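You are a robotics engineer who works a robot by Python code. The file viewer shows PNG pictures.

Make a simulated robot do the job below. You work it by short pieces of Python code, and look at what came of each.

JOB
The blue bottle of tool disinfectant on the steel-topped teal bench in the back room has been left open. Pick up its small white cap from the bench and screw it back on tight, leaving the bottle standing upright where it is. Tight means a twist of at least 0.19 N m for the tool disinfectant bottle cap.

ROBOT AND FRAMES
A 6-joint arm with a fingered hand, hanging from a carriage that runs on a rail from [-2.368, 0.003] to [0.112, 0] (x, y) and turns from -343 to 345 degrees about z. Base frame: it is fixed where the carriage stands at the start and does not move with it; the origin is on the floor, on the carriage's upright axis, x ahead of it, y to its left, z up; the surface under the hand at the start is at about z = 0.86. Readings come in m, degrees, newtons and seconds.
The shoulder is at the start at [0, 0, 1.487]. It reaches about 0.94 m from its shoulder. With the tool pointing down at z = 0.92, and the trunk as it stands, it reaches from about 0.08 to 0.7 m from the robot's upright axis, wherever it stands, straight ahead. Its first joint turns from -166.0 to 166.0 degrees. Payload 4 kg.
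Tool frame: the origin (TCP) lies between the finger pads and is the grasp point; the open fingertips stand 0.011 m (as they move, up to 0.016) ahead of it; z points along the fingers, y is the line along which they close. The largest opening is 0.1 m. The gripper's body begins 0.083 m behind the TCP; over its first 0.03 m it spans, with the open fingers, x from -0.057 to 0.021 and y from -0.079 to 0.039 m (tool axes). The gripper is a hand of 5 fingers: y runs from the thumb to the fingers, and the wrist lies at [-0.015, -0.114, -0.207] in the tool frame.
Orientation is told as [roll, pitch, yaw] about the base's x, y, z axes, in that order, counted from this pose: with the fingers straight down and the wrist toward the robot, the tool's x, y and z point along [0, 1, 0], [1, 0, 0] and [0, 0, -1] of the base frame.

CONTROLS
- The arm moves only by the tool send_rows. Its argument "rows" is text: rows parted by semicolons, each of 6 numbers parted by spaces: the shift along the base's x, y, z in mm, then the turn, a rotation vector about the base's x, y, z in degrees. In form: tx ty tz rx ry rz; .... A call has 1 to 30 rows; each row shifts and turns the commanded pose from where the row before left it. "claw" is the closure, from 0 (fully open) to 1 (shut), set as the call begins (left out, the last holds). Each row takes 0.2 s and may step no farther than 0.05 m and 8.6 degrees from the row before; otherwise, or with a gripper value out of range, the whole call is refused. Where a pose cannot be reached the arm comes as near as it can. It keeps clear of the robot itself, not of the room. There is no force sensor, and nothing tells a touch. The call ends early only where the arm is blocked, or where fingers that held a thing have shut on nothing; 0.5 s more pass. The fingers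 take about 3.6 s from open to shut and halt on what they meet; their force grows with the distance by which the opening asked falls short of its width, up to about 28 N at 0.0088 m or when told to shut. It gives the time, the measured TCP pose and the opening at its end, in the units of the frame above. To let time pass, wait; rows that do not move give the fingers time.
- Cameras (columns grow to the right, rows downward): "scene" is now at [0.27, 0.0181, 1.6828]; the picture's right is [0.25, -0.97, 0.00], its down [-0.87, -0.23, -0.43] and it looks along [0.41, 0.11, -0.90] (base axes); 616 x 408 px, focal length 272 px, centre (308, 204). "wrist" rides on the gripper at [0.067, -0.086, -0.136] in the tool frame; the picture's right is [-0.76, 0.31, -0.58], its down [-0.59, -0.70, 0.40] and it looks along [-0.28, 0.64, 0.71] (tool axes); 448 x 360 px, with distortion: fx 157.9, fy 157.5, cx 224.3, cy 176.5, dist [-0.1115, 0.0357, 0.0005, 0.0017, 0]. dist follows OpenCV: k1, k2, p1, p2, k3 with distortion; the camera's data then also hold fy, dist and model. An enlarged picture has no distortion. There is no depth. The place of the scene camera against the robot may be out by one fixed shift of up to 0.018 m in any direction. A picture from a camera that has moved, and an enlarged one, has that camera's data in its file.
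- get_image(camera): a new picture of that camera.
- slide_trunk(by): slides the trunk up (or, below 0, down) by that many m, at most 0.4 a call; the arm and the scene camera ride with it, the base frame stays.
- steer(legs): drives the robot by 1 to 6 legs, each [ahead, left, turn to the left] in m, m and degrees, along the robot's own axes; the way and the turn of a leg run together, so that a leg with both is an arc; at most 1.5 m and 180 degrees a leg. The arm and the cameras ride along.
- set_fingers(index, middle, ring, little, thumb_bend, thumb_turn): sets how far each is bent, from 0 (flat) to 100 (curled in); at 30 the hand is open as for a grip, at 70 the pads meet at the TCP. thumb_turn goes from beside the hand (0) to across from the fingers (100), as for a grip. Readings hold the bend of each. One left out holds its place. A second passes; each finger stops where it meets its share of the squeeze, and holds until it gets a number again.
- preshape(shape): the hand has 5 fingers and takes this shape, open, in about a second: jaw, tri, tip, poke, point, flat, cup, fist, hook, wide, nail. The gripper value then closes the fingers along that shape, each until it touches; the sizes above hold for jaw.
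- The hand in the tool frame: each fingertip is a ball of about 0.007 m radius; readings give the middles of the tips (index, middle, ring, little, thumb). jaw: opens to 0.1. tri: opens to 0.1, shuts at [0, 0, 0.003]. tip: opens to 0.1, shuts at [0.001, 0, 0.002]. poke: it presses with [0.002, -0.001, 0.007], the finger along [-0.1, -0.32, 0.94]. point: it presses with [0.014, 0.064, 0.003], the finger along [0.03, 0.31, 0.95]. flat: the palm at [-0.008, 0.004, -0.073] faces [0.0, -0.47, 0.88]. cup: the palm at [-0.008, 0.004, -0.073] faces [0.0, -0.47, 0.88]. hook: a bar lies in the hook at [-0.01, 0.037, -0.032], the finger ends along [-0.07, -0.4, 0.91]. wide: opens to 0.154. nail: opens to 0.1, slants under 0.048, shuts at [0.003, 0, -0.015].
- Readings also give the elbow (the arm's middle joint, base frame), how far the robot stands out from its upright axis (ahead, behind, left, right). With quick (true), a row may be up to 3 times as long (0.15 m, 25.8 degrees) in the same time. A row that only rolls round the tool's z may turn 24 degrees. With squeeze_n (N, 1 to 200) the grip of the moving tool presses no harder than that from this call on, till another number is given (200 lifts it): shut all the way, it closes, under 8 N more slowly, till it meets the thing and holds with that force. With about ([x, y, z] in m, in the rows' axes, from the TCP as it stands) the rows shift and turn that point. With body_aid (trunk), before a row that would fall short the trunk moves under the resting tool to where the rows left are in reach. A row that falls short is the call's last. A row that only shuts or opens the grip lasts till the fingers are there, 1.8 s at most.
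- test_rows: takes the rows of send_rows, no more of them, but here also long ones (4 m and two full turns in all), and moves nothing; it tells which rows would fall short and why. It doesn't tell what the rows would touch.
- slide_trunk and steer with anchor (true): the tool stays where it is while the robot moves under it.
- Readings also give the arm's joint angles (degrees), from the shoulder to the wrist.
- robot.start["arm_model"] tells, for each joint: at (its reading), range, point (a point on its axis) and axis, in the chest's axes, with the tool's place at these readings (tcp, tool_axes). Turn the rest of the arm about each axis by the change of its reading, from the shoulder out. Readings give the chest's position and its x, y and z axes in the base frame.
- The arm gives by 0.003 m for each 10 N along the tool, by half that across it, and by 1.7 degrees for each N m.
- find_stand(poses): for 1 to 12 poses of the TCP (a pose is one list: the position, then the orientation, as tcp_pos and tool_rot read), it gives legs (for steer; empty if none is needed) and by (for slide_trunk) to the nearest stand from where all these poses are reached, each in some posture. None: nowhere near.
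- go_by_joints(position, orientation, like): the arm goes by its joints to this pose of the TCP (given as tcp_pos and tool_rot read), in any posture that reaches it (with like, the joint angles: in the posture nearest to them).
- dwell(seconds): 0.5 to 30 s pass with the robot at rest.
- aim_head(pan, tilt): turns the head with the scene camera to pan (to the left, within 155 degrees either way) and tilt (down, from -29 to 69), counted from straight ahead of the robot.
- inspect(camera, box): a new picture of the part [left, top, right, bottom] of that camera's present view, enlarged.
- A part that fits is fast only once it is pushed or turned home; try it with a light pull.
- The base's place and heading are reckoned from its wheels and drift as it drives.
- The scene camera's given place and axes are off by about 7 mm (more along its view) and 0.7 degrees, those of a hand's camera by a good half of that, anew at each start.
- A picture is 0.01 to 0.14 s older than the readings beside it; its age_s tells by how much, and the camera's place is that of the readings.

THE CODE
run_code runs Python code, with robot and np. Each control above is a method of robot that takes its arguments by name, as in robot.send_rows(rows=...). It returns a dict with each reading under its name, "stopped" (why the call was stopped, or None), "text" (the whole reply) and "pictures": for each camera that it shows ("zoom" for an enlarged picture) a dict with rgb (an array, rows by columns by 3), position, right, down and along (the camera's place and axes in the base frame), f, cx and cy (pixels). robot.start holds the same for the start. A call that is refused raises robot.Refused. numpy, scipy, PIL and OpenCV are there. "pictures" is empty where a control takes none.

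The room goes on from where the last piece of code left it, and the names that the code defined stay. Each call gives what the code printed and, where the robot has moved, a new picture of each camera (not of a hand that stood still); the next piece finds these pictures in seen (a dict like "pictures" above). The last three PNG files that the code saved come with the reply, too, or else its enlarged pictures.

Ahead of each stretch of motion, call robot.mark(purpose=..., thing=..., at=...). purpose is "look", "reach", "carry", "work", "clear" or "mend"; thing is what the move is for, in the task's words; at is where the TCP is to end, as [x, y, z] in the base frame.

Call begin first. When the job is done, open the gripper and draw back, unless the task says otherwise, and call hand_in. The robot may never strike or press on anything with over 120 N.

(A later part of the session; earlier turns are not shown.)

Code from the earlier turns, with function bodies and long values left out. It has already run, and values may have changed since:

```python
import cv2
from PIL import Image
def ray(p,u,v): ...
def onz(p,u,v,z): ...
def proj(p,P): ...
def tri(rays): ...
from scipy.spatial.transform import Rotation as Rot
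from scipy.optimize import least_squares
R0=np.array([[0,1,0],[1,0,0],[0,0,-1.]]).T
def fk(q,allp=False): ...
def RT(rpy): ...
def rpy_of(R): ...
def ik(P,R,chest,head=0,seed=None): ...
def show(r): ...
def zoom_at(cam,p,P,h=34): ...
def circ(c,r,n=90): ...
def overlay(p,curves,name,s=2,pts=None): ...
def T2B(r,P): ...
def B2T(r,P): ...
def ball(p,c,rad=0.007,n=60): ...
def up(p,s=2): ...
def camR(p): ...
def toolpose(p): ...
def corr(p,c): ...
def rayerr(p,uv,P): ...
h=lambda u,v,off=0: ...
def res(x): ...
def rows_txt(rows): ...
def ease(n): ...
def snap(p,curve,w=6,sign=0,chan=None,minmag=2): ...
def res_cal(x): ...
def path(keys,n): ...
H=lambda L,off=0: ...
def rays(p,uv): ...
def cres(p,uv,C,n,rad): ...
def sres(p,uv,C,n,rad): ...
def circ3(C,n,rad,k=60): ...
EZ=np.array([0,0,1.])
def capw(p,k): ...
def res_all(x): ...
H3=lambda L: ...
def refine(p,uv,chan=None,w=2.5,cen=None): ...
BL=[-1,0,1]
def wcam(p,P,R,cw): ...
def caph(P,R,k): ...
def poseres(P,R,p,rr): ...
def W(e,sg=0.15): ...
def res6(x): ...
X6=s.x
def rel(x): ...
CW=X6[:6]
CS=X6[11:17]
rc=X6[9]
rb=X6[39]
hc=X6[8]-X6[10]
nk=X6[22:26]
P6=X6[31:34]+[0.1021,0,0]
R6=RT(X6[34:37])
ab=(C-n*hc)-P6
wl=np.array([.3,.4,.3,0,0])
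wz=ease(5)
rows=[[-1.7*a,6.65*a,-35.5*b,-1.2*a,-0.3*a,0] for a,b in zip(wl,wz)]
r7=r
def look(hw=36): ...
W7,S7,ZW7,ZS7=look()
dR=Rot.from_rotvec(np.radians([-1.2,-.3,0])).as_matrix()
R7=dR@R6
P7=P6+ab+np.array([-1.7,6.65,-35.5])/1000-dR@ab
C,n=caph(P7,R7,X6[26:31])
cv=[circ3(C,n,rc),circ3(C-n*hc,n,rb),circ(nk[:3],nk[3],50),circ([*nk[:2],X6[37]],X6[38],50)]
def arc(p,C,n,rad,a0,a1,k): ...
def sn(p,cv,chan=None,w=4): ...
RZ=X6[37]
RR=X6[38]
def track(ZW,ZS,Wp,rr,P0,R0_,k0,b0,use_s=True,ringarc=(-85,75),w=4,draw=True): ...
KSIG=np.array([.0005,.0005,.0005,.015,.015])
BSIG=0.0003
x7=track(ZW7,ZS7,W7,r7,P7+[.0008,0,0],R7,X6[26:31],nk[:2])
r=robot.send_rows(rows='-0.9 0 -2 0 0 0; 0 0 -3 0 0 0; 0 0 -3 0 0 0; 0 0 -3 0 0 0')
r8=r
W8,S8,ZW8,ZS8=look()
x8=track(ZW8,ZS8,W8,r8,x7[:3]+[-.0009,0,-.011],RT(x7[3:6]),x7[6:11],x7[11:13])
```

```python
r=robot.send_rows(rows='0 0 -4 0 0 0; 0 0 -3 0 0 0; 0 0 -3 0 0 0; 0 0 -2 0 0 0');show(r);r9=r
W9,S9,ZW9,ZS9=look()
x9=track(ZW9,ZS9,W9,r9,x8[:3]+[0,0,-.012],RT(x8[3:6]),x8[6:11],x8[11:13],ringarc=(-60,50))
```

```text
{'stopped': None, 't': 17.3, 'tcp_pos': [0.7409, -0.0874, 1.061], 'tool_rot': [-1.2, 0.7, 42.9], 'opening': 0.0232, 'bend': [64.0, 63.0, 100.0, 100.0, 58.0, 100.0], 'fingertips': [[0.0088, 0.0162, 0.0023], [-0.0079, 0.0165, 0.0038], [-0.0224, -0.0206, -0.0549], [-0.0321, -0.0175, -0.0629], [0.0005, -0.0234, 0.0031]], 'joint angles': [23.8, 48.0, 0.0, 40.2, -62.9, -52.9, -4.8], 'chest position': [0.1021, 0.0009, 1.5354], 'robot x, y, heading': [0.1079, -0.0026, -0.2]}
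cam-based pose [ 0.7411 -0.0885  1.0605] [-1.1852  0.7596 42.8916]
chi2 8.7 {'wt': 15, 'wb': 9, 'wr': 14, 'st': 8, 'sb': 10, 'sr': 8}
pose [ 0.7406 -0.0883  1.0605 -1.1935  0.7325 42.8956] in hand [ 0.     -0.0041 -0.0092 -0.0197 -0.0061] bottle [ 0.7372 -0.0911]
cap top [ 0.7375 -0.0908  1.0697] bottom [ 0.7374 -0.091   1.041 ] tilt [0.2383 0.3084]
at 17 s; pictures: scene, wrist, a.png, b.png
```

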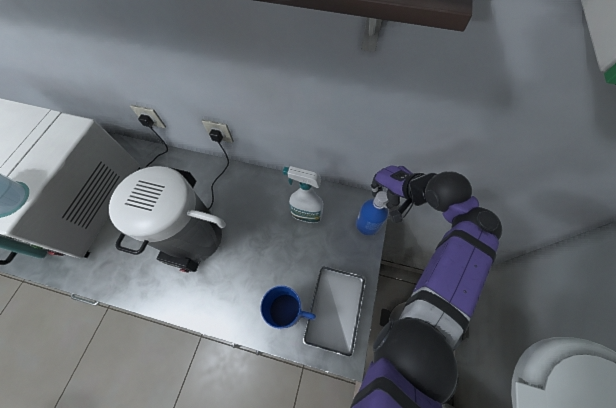

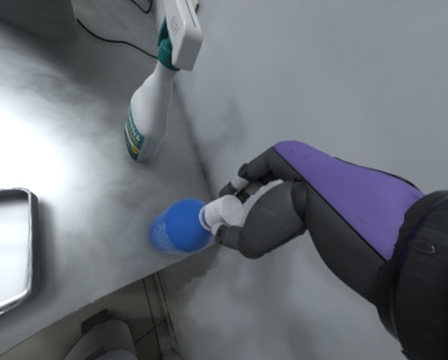

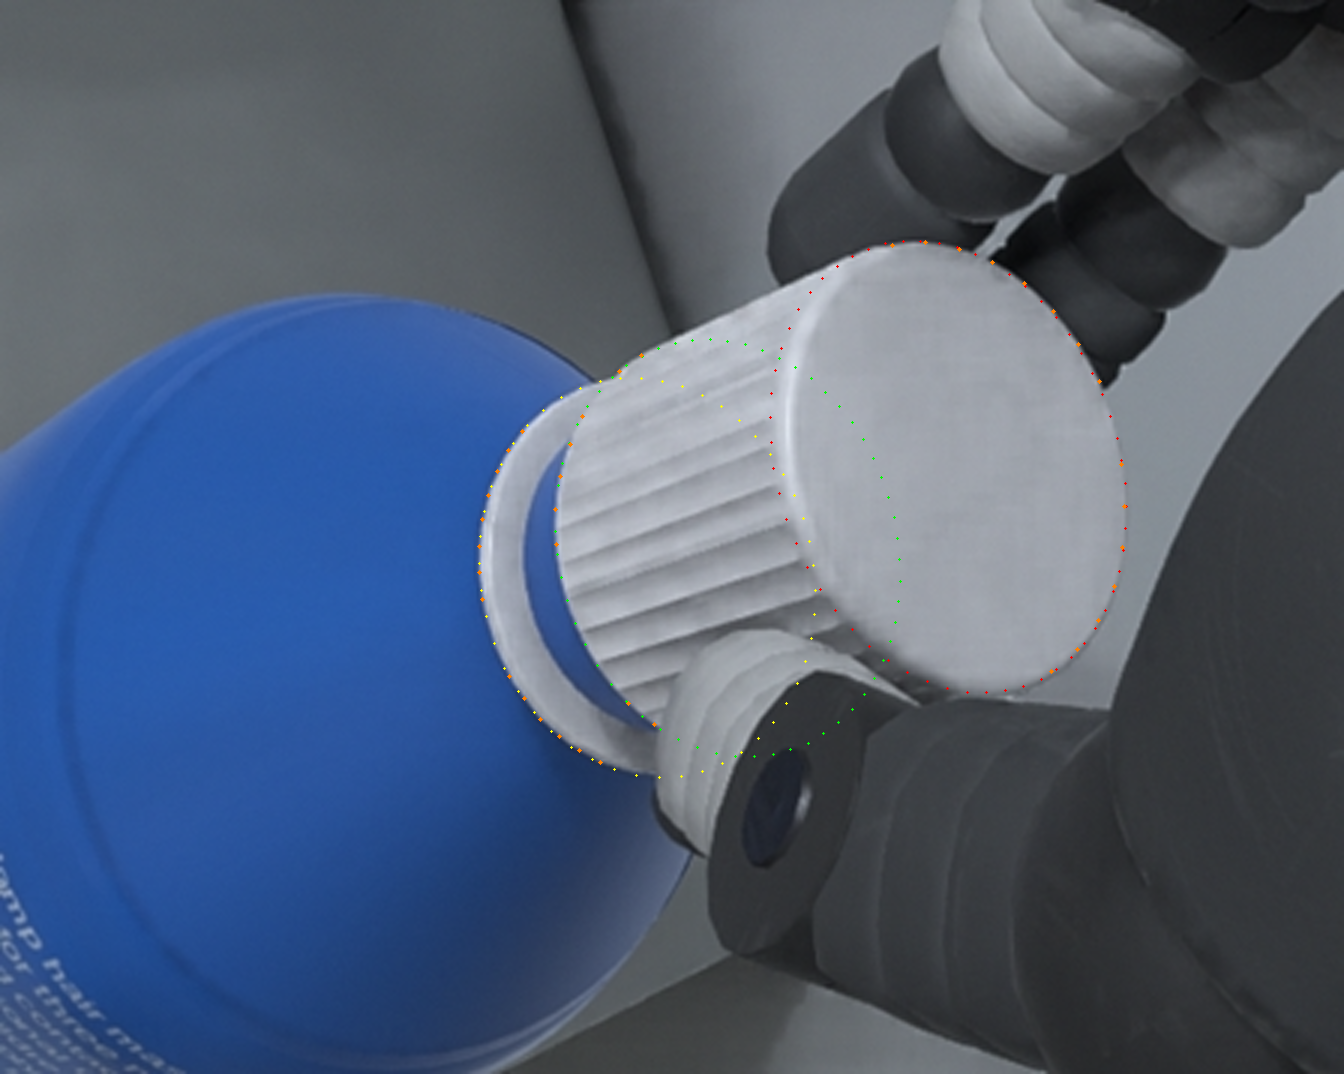

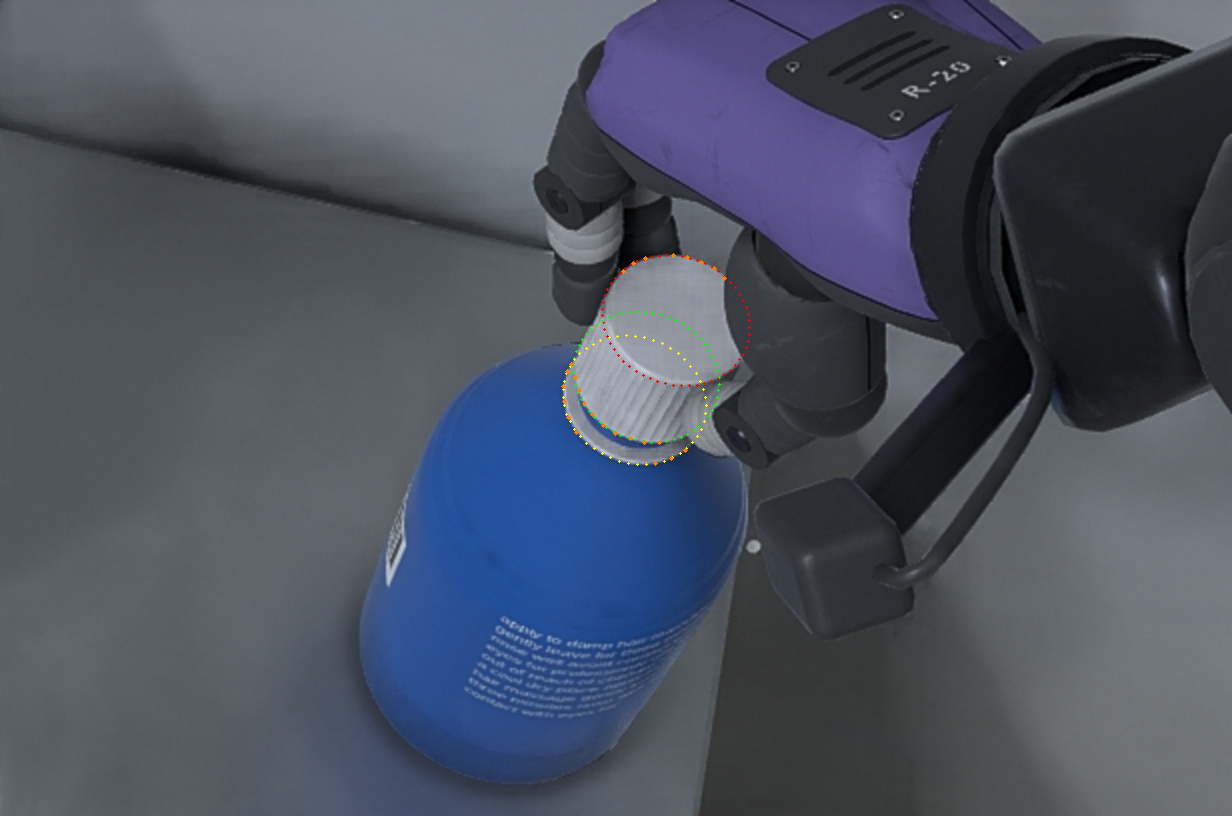

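```python
r=robot.send_rows(rows='0 0 -2 0 0 0; 0 0 -1.5 0 0 0; 0 0 -1.5 0 0 0');show(r);r10=r
W10,S10,ZW10,ZS10=look()
KSIG=np.array([.0007,.0007,.001,.02,.02])
x10=track(ZW10,ZS10,W10,r10,(np.array(r['tcp_pos'])+toolpose(W10)[0])/2,RT(x9[3:6]),x9[6:11],x9[11:13],ringarc=(-60,50))
```

```text
{'stopped': None, 't': 18.3, 'tcp_pos': [0.7412, -0.0875, 1.0558], 'tool_rot': [-1.3, 0.5, 42.8], 'opening': 0.0232, 'bend': [64.0, 63.0, 100.0, 100.0, 58.0, 100.0], 'fingertips': [[0.0088, 0.0162, 0.0023], [-0.0079, 0.0165, 0.0038], [-0.0224, -0.0206, -0.0549], [-0.0321, -0.0175, -0.0629], [0.0007, -0.0229, 0.0027]], 'joint angles': [23.7, 47.8, 0.0, 39.5, -61.7, -52.4, -6.1], 'chest position': [0.1022, 0.0009, 1.5354], 'robot x, y, heading': [0.1079, -0.0026, -0.2]}
cam-based pose [ 0.742  -0.0878  1.0552] [-1.2211  0.588  42.8657]
chi2 15.9 {'wt': 15, 'wb': 12, 'wr': 14, 'st': 7, 'sb': 8, 'sr': 10}
pose [ 0.7412 -0.0882  1.0552 -1.2605  0.5461 42.8332] in hand [ 0.     -0.0041 -0.0092 -0.0094 -0.0153] bottle [ 0.7372 -0.0911]
cap top [ 0.738  -0.0908  1.0645] bottom [ 0.7384 -0.0909  1.0358] tilt [-0.7347  0.3025]
at 18 s; pictures: scene, wrist, a.png, b.png
```

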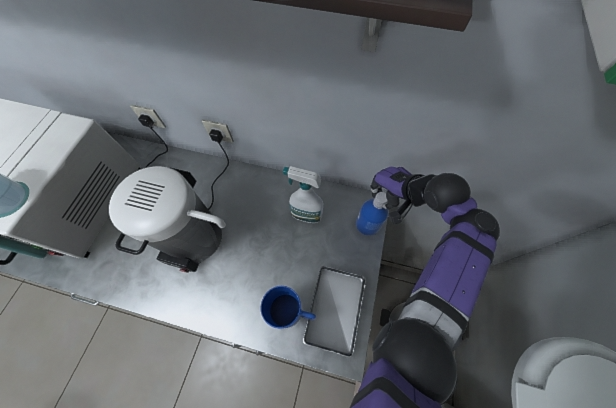

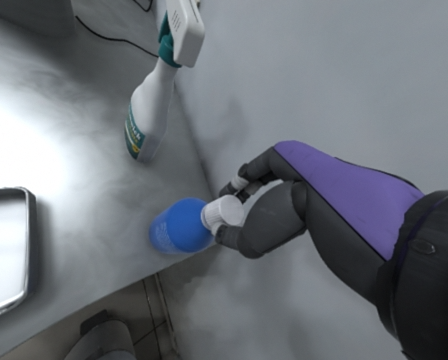

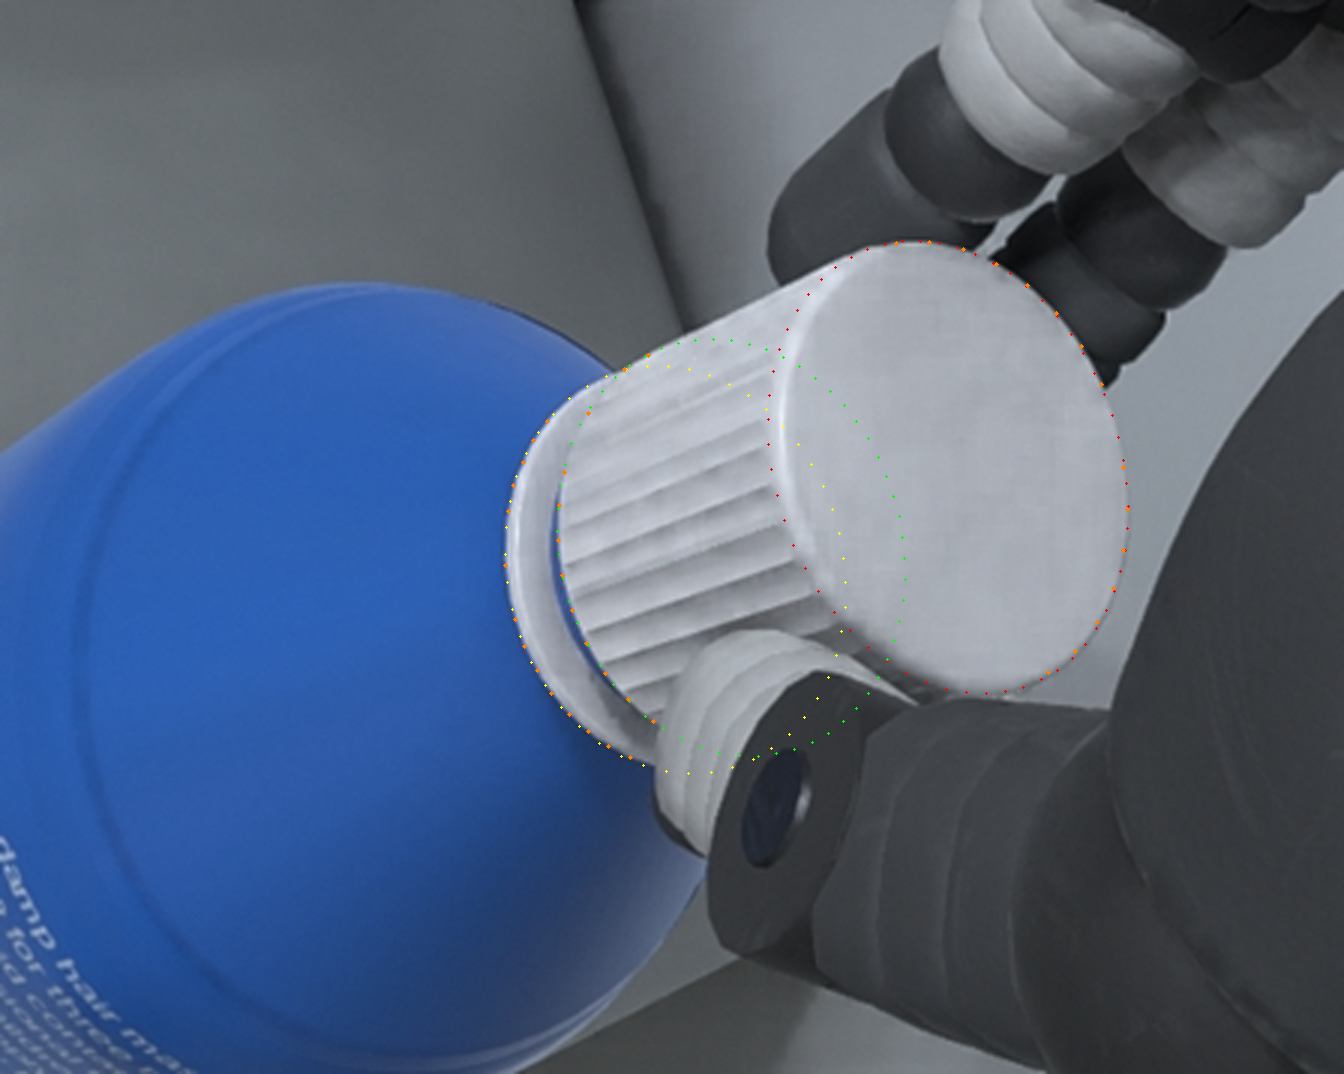

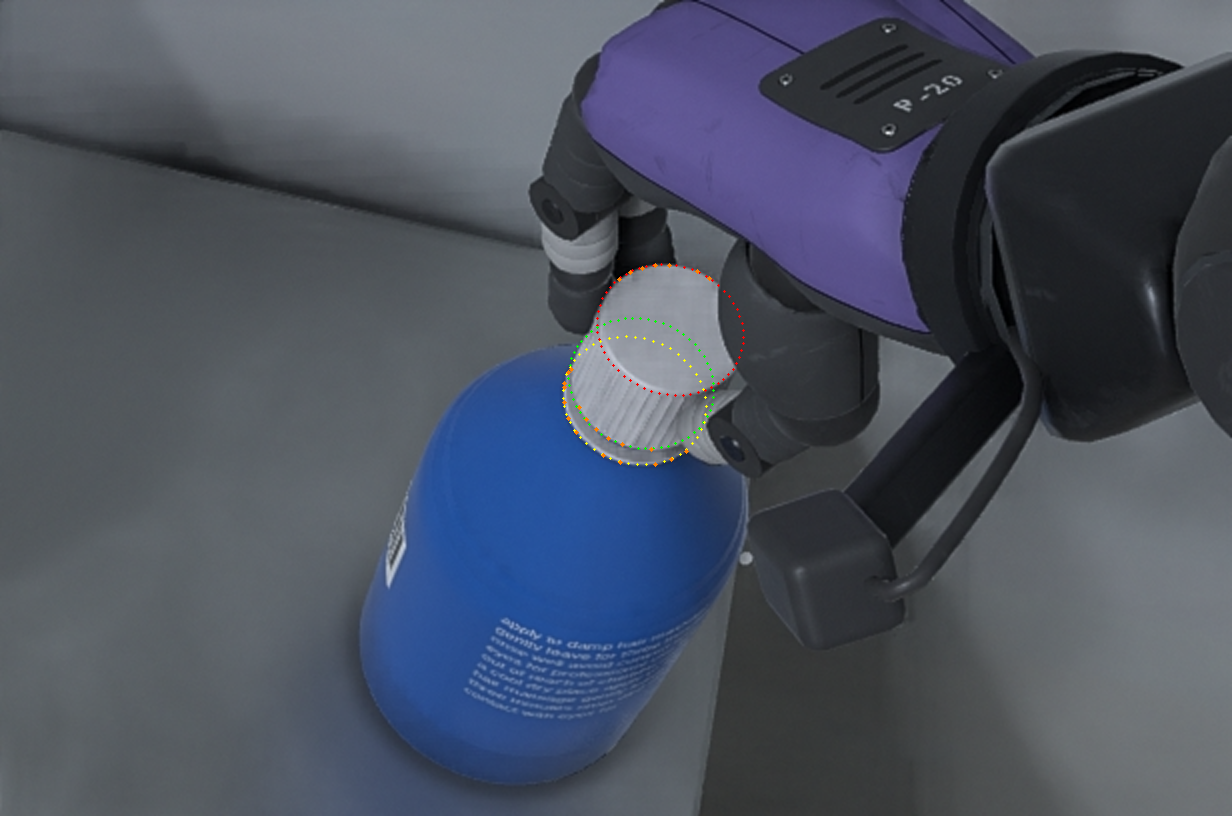

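```python
robot.mark(purpose='work',thing='small white cap',at=[0.7408,-0.0882,1.0535])
r=robot.send_rows(rows='-0.3 0 -1 0 0 0; 0 0 -1 0 0 0');show(r);r11=r
W11,S11,ZW11,ZS11=look()
x11=track(ZW11,ZS11,W11,r11,(np.array(r['tcp_pos'])+toolpose(W11)[0])/2,RT(x10[3:6]),x10[6:11],x10[11:13],ringarc=(-60,50))
```

```text
{'stopped': None, 't': 18.9, 'tcp_pos': [0.741, -0.0877, 1.0556], 'tool_rot': [-1.3, 0.5, 42.8], 'opening': 0.0232, 'bend': [64.0, 63.0, 100.0, 100.0, 58.0, 100.0], 'fingertips': [[0.0088, 0.0162, 0.0023], [-0.0079, 0.0165, 0.0038], [-0.0224, -0.0206, -0.0549], [-0.0321, -0.0175, -0.0629], [0.0007, -0.0229, 0.0027]], 'joint angles': [23.7, 47.7, 0.0, 39.7, -61.8, -52.4, -6.1], 'chest position': [0.1029, -0.0004, 1.5348], 'robot x, y, heading': [0.1079, -0.0026, -0.2]}
cam-based pose [ 0.7417 -0.088   1.0551] [-1.2592  0.5604 42.852 ]
chi2 13.2 {'wt': 15, 'wb': 11, 'wr': 15, 'st': 6, 'sb': 10, 'sr': 12}
pose [ 0.741  -0.0884  1.0551 -1.2793  0.5316 42.8263] in hand [ 0.0002 -0.0043 -0.0094 -0.0031 -0.0217] bottle [ 0.737  -0.0912]
cap top [ 0.7376 -0.0909  1.0645] bottom [ 0.7383 -0.0911  1.0359] tilt [-1.2703  0.3258]
at 19 s; pictures: scene, wrist, a.png, b.png
```

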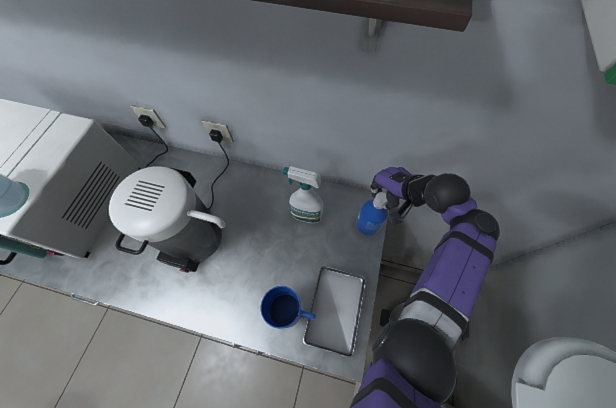

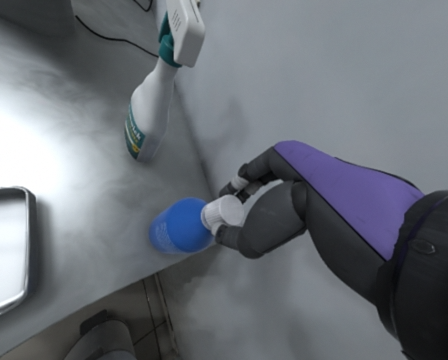

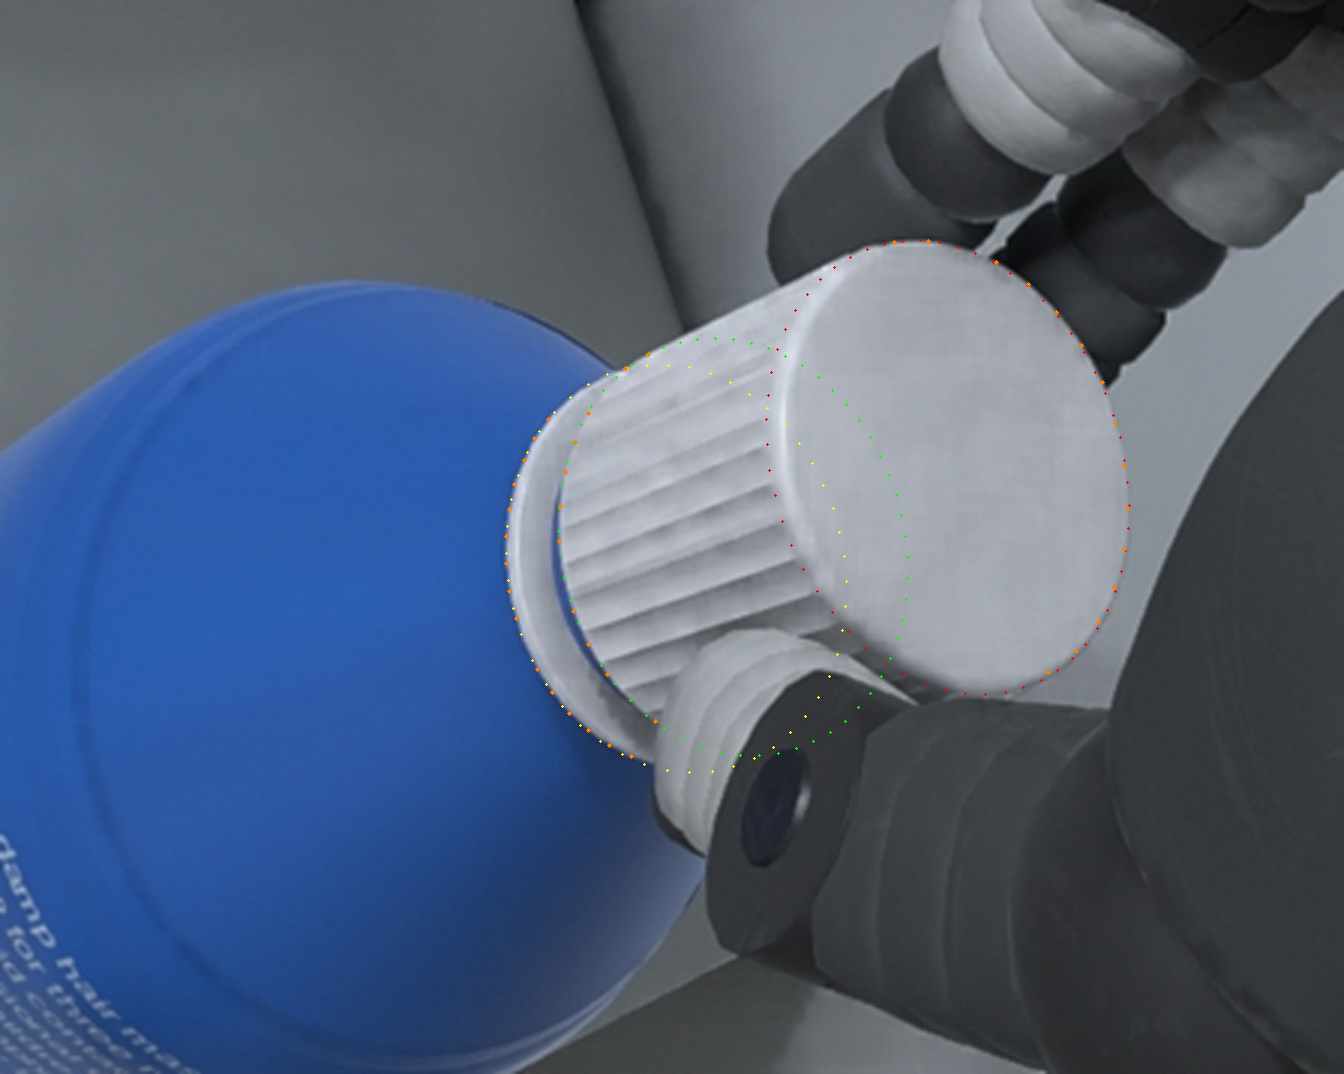

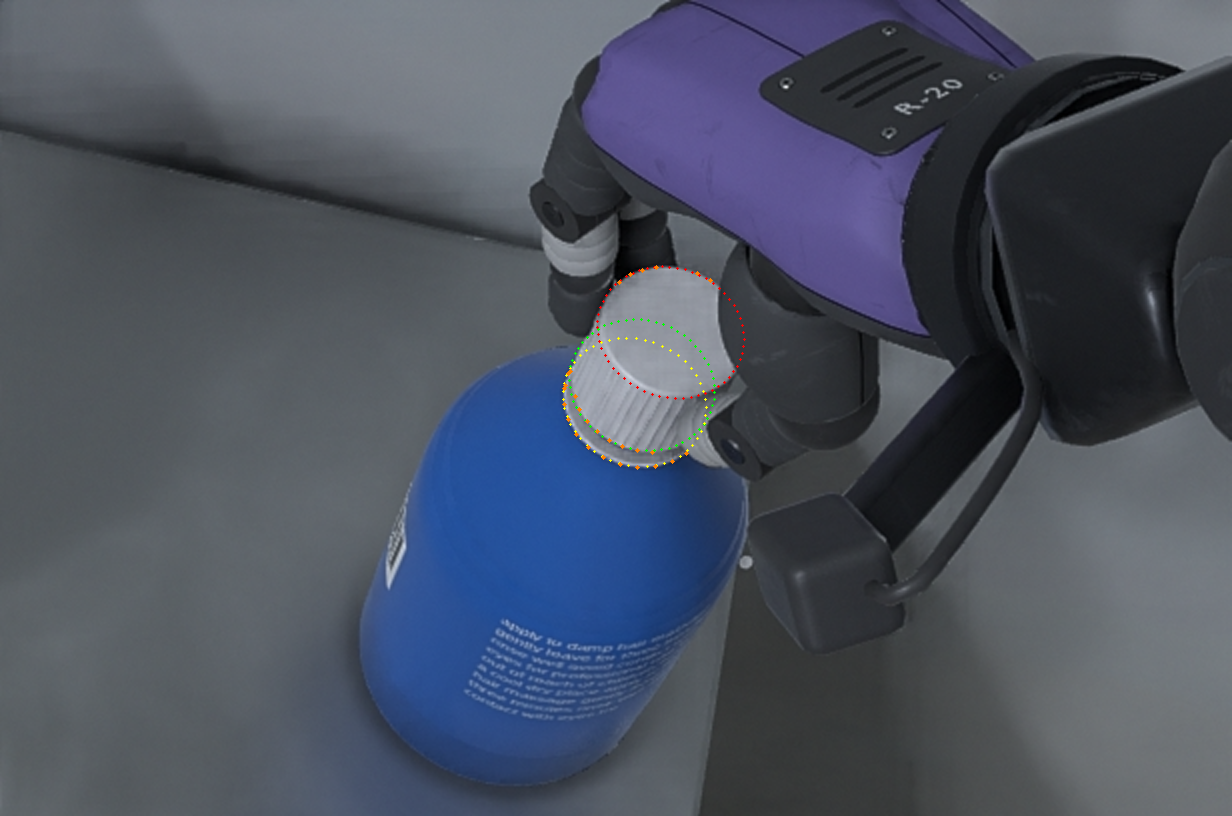

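```python
KAX=np.array([0,-0.0042,0.004])
def twist(deg,dz,n,yaw_now,**kw):
    Rn=Rot.from_euler('z',yaw_now,degrees=True).as_matrix()@R0
    ab=Rn@KAX
    rows=[[0,0,dz*e,0,0,deg*e] for e in ease(n)]
    rr=robot.send_rows(rows=rows_txt(rows),about=[float(v) for v in ab],**kw);show(rr);return rr
print(robot.test_rows(rows=rows_txt([[0,0,-0.05,0,0,-5]]*24))['text'])
r=twist(-25,-0.3,6,42.8);r12=r
W12,S12,ZW12,ZS12=look()
Image.fromarray(up(ZW12,3)).save('a.png');Image.fromarray(up(ZS12,2)).save('b.png')
```

```text
every row is in reach
fingertips at the last pose, as now bent (base frame): [[0.751, -0.102, 1.048], [0.734, -0.106, 1.047], [0.715, -0.074, 1.107], [0.706, -0.079, 1.115], [0.735, -0.066, 1.049]]
{'stopped': None, 't': 20.5, 'tcp_pos': [0.7417, -0.0909, 1.0543], 'tool_rot': [-1.1, 0.5, 18.0], 'opening': 0.0232, 'bend': [65.0, 63.0, 100.0, 100.0, 58.0, 100.0], 'fingertips': [[0.0088, 0.0162, 0.0023], [-0.0079, 0.0165, 0.0038], [-0.0224, -0.0206, -0.0549], [-0.0321, -0.0175, -0.0629], [0.0005, -0.0228, 0.0033]], 'joint angles': [20.0, 34.9, 0.0, 64.1, -45.7, -60.4, 9.2], 'chest position': [0.1028, -0.0004, 1.5348], 'robot x, y, heading': [0.1079, -0.0026, -0.2]}
cam-based pose [ 0.7414 -0.0906  1.0557] [-1.0092  0.5487 18.0079]
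at 20 s; pictures: scene, wrist, a.png, b.png
```

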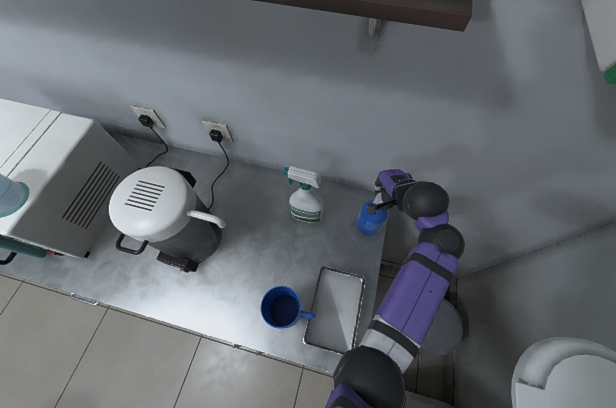

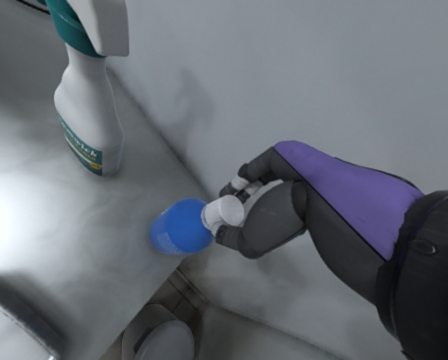

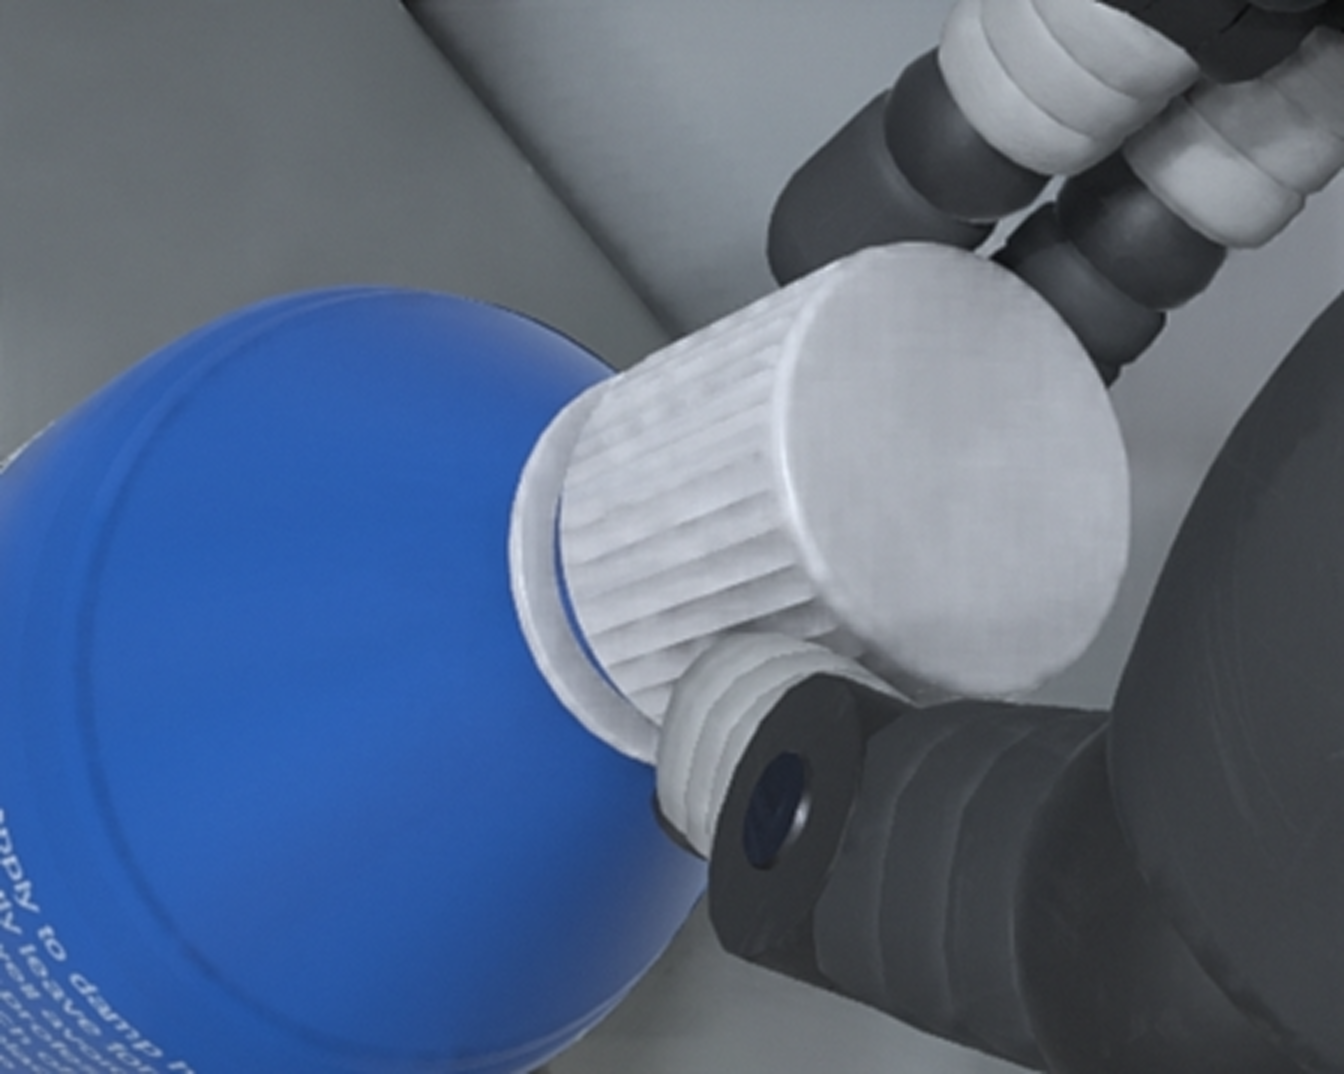

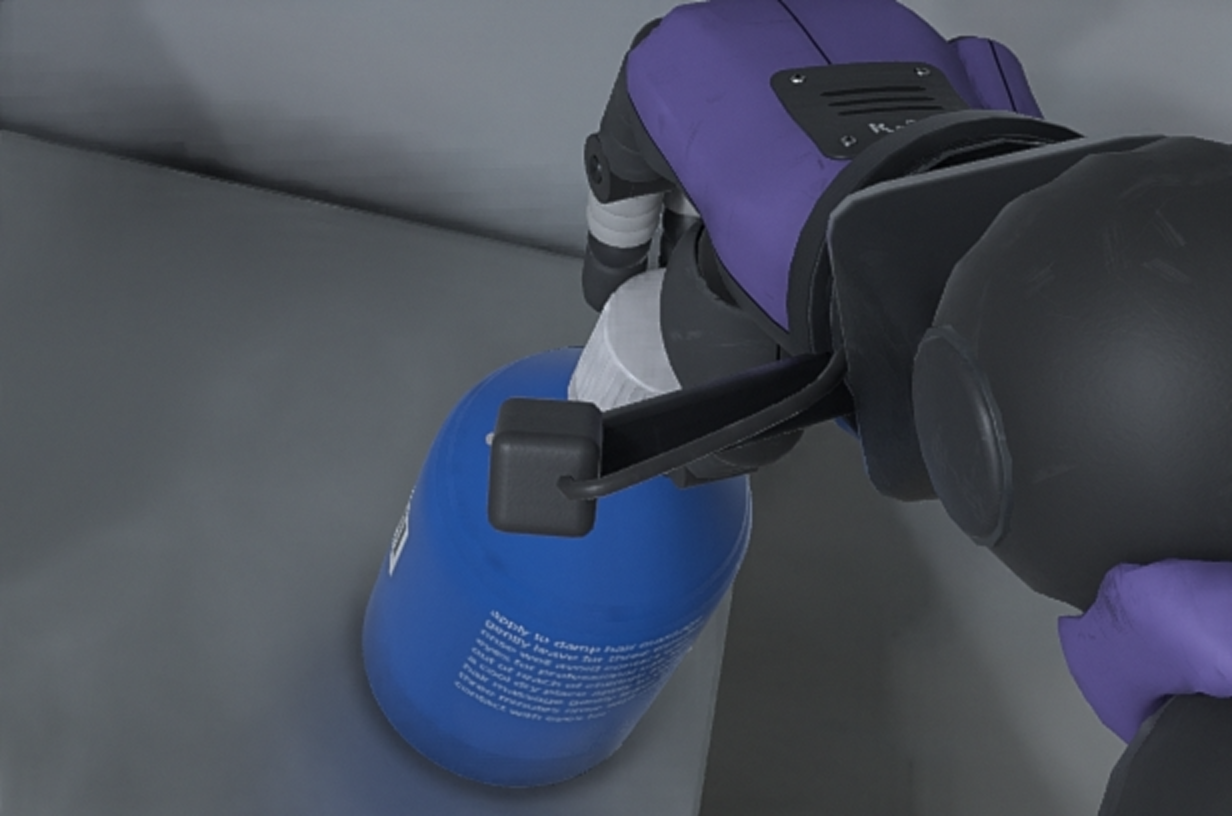

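```python
b=corr(ZS8,CS)
sl=refine(ZS8,H([(425,460),(408,497),(380,562),(368,592)]),BL,4);sr=refine(ZS8,H([(715,600),(690,640),(665,678),(640,716)]),BL,4)
print('body radius',sres(b,sl,np.r_[x8[11:13],1],EZ,0),sres(b,sr,np.r_[x8[11:13],1],EZ,0))
RB=np.mean(np.r_[sres(b,sl,np.r_[x8[11:13],1],EZ,0),sres(b,sr,np.r_[x8[11:13],1],EZ,0)])/1000
AZ=np.arange(0,360,0.25);ZZ=np.arange(0.985,0.87,-0.00025)
def unwrap(p,bxy,rad=None,zz=ZZ,lim=0.2):
    rad=RB if rad is None else rad
    A,Z=np.meshgrid(np.radians(AZ),zz)
    P=np.c_[bxy[0]+rad*np.cos(A).ravel(),bxy[1]+rad*np.sin(A).ravel(),Z.ravel()]
    uv=proj(p,P).astype(np.float32).reshape(*A.shape,2)
    im=cv2.remap(np.ascontiguousarray(p['rgb']),uv[...,0],uv[...,1],cv2.INTER_CUBIC)
    v=p['position'][:2]-P[:,:2];v/=np.linalg.norm(v,axis=1)[:,None]
    vis=((v[:,0]*np.cos(A).ravel()+v[:,1]*np.sin(A).ravel())>lim).reshape(A.shape)
    im[~vis]=0;return im
def bxy_from(p,b0,z=(0.9,0.965)):
    b0=np.array(b0,float);obs=[]
    e=p['position'][:2]-b0;D=np.linalg.norm(e);a0=np.arctan2(e[1],e[0]);da=np.arccos(RB/D)
    for sg in (1,-1):
        cv=np.array([[b0[0]+RB*np.cos(a0+sg*da),b0[1]+RB*np.sin(a0+sg*da),zz] for zz in np.linspace(*z,10)])
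        obs.append(sn(p,cv,BL,5))
    ob=sn(p,arc(p,np.r_[b0,0.866],EZ,RB-0.001,-50,50,10),BL,6)
    f=lambda x:np.r_[sres(p,np.vstack(obs),np.r_[x,1],EZ,RB),cres(p,ob,np.r_[x,0.866],EZ,RB-0.001)]
    return least_squares(f,b0,loss='soft_l1',f_scale=0.3,x_scale=.001).x
ims=[]
for Z in (ZS8,ZS11,ZS12):
    p=corr(Z,CS);bb=bxy_from(p,x8[11:13]);print(bb);ims.append(unwrap(p,bb))
def shift(a,b,a0,a1,rows=slice(100,400)):
    ga=a[...,0].astype(np.float32);gb=b[...,0].astype(np.float32)
    hp=lambda g:cv2.GaussianBlur(g,(0,0),1.5)-cv2.GaussianBlur(g,(0,0),14)
    t=hp(ga)[rows,int(a0*4):int(a1*4)];m=cv2.matchTemplate(hp(gb),t,cv2.TM_CCOEFF_NORMED)
    m=m[max(0,rows.start-25):rows.start+25];i,j=np.unravel_index(m.argmax(),m.shape);return j/4-a0,(i-25)*.25,round(float(m.max()),2)
REF=ims[0]
print(shift(REF,ims[1],150,205),shift(REF,ims[2],150,205))
ZL12=robot.inspect(camera='wrist',box=[140,190,224,258])['pictures']['zoom']
ims.append(unwrap(corr(ZL12,CW),bb))
Image.fromarray(np.vstack([ims[0],ims[2],ims[3]])).save('a.png')
```

```text
body radius [39.9049 39.3026 39.7327 39.1708] [40.443  40.7747 41.0407 40.6941]
[ 0.7368 -0.0917]
[ 0.7366 -0.0918]
[ 0.7363 -0.0926]
(np.float64(-0.25), np.float64(0.0), 0.96) (np.float64(-5.75), np.float64(0.0), 0.97)
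at 20 s; pictures: a.png
```

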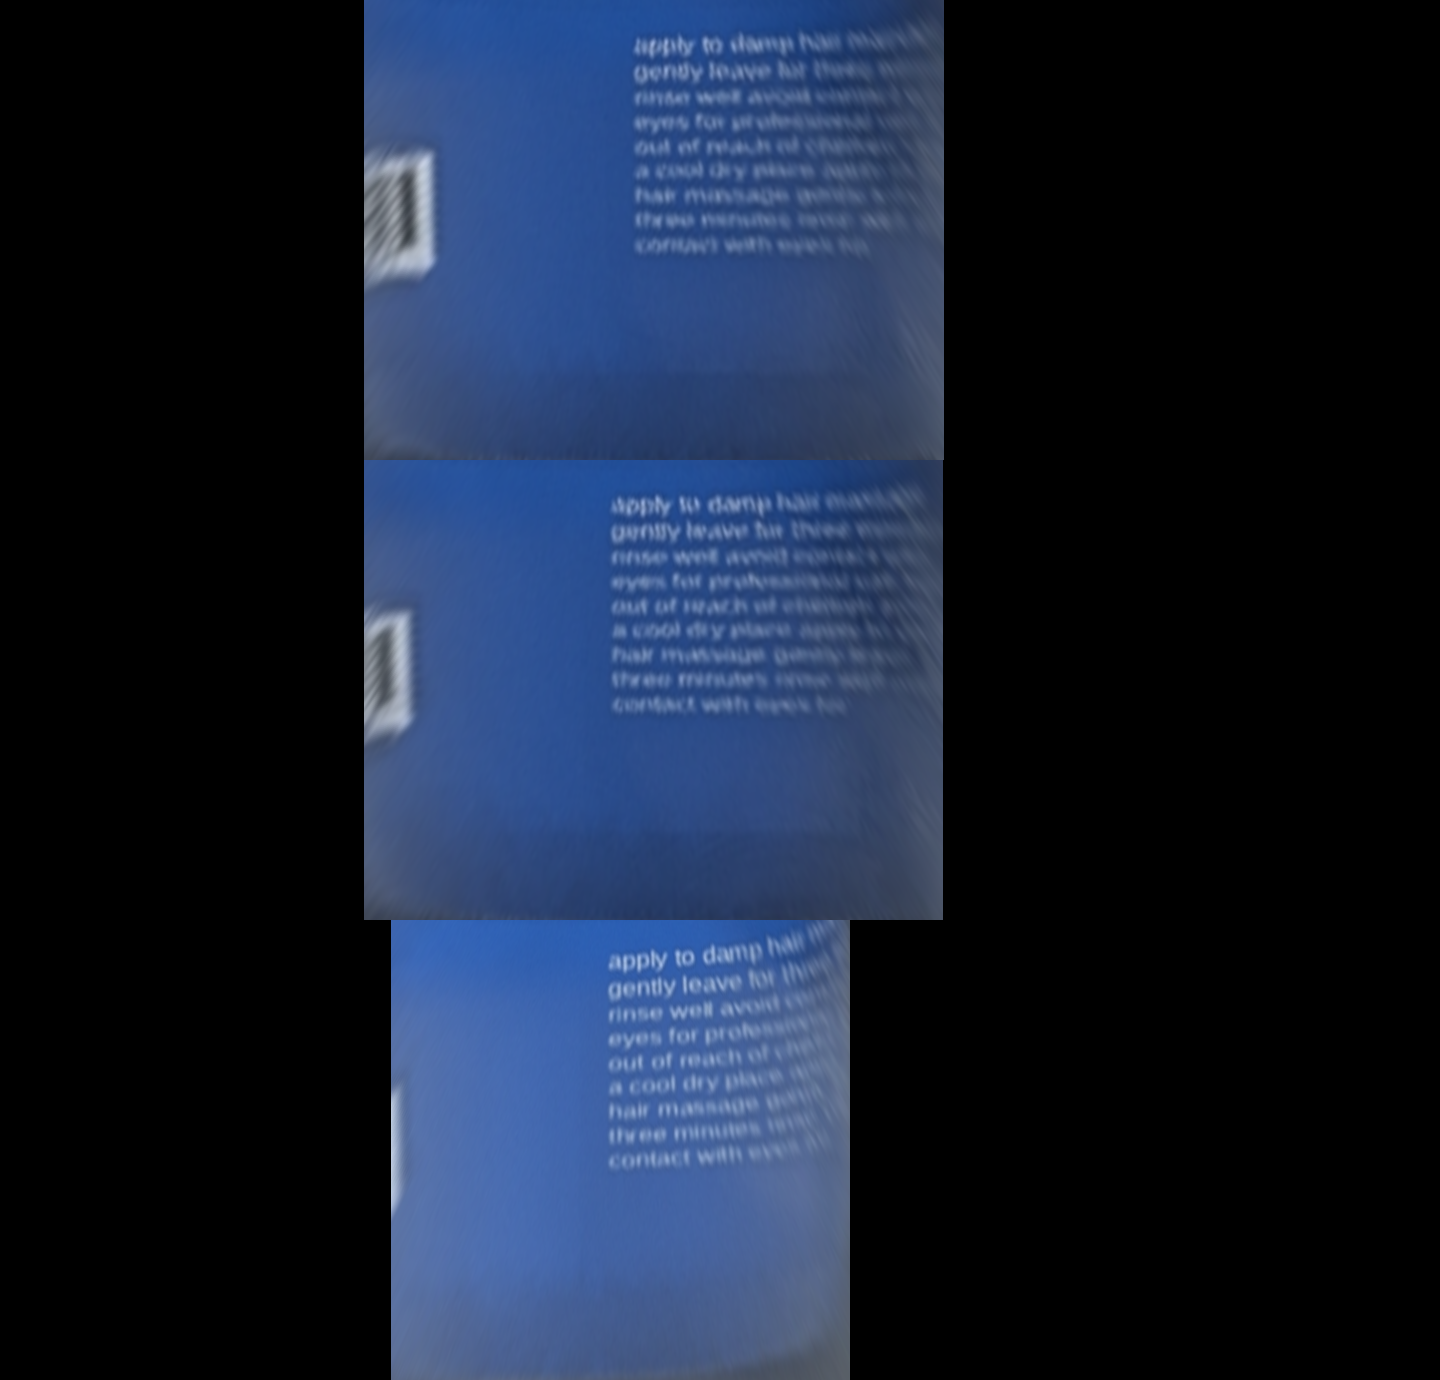

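```python
r=robot.send_rows(rows='0 0 -1 0 0 0; 0 0 -1 0 0 0; 0 0 -1 0 0 0',claw=1.0,squeeze_n=200);show(r);r13=r
W13,S13,ZW13,ZS13=look()
p=corr(ZS13,CS);bb=bxy_from(p,bb);print(bb,shift(REF,unwrap(p,bb),150,205))
Image.fromarray(up(ZW13,3)).save('a.png');Image.fromarray(up(ZS13,2)).save('b.png')
```

```text
{'stopped': None, 't': 21.2, 'tcp_pos': [0.7404, -0.0909, 1.0559], 'tool_rot': [-1.2, 0.4, 17.9], 'opening': 0.0195, 'bend': [65.0, 63.0, 100.0, 100.0, 58.0, 100.0], 'fingertips': [[0.0091, 0.0153, 0.0024], [-0.0076, 0.016, 0.004], [-0.0217, -0.0188, -0.0553], [-0.0324, -0.017, -0.0614], [0.0005, -0.0228, 0.0033]], 'joint angles': [19.9, 34.7, 0.0, 64.2, -45.2, -60.3, 8.7], 'chest position': [0.1031, -0.0005, 1.5349], 'robot x, y, heading': [0.1079, -0.0026, -0.2]}
cam-based pose [ 0.742  -0.0907  1.0544] [-1.2033  0.4983 17.8887]
[ 0.7364 -0.0926] (np.float64(-5.5), np.float64(-0.25), 0.97)
at 21 s; pictures: scene, wrist, a.png, b.png
```

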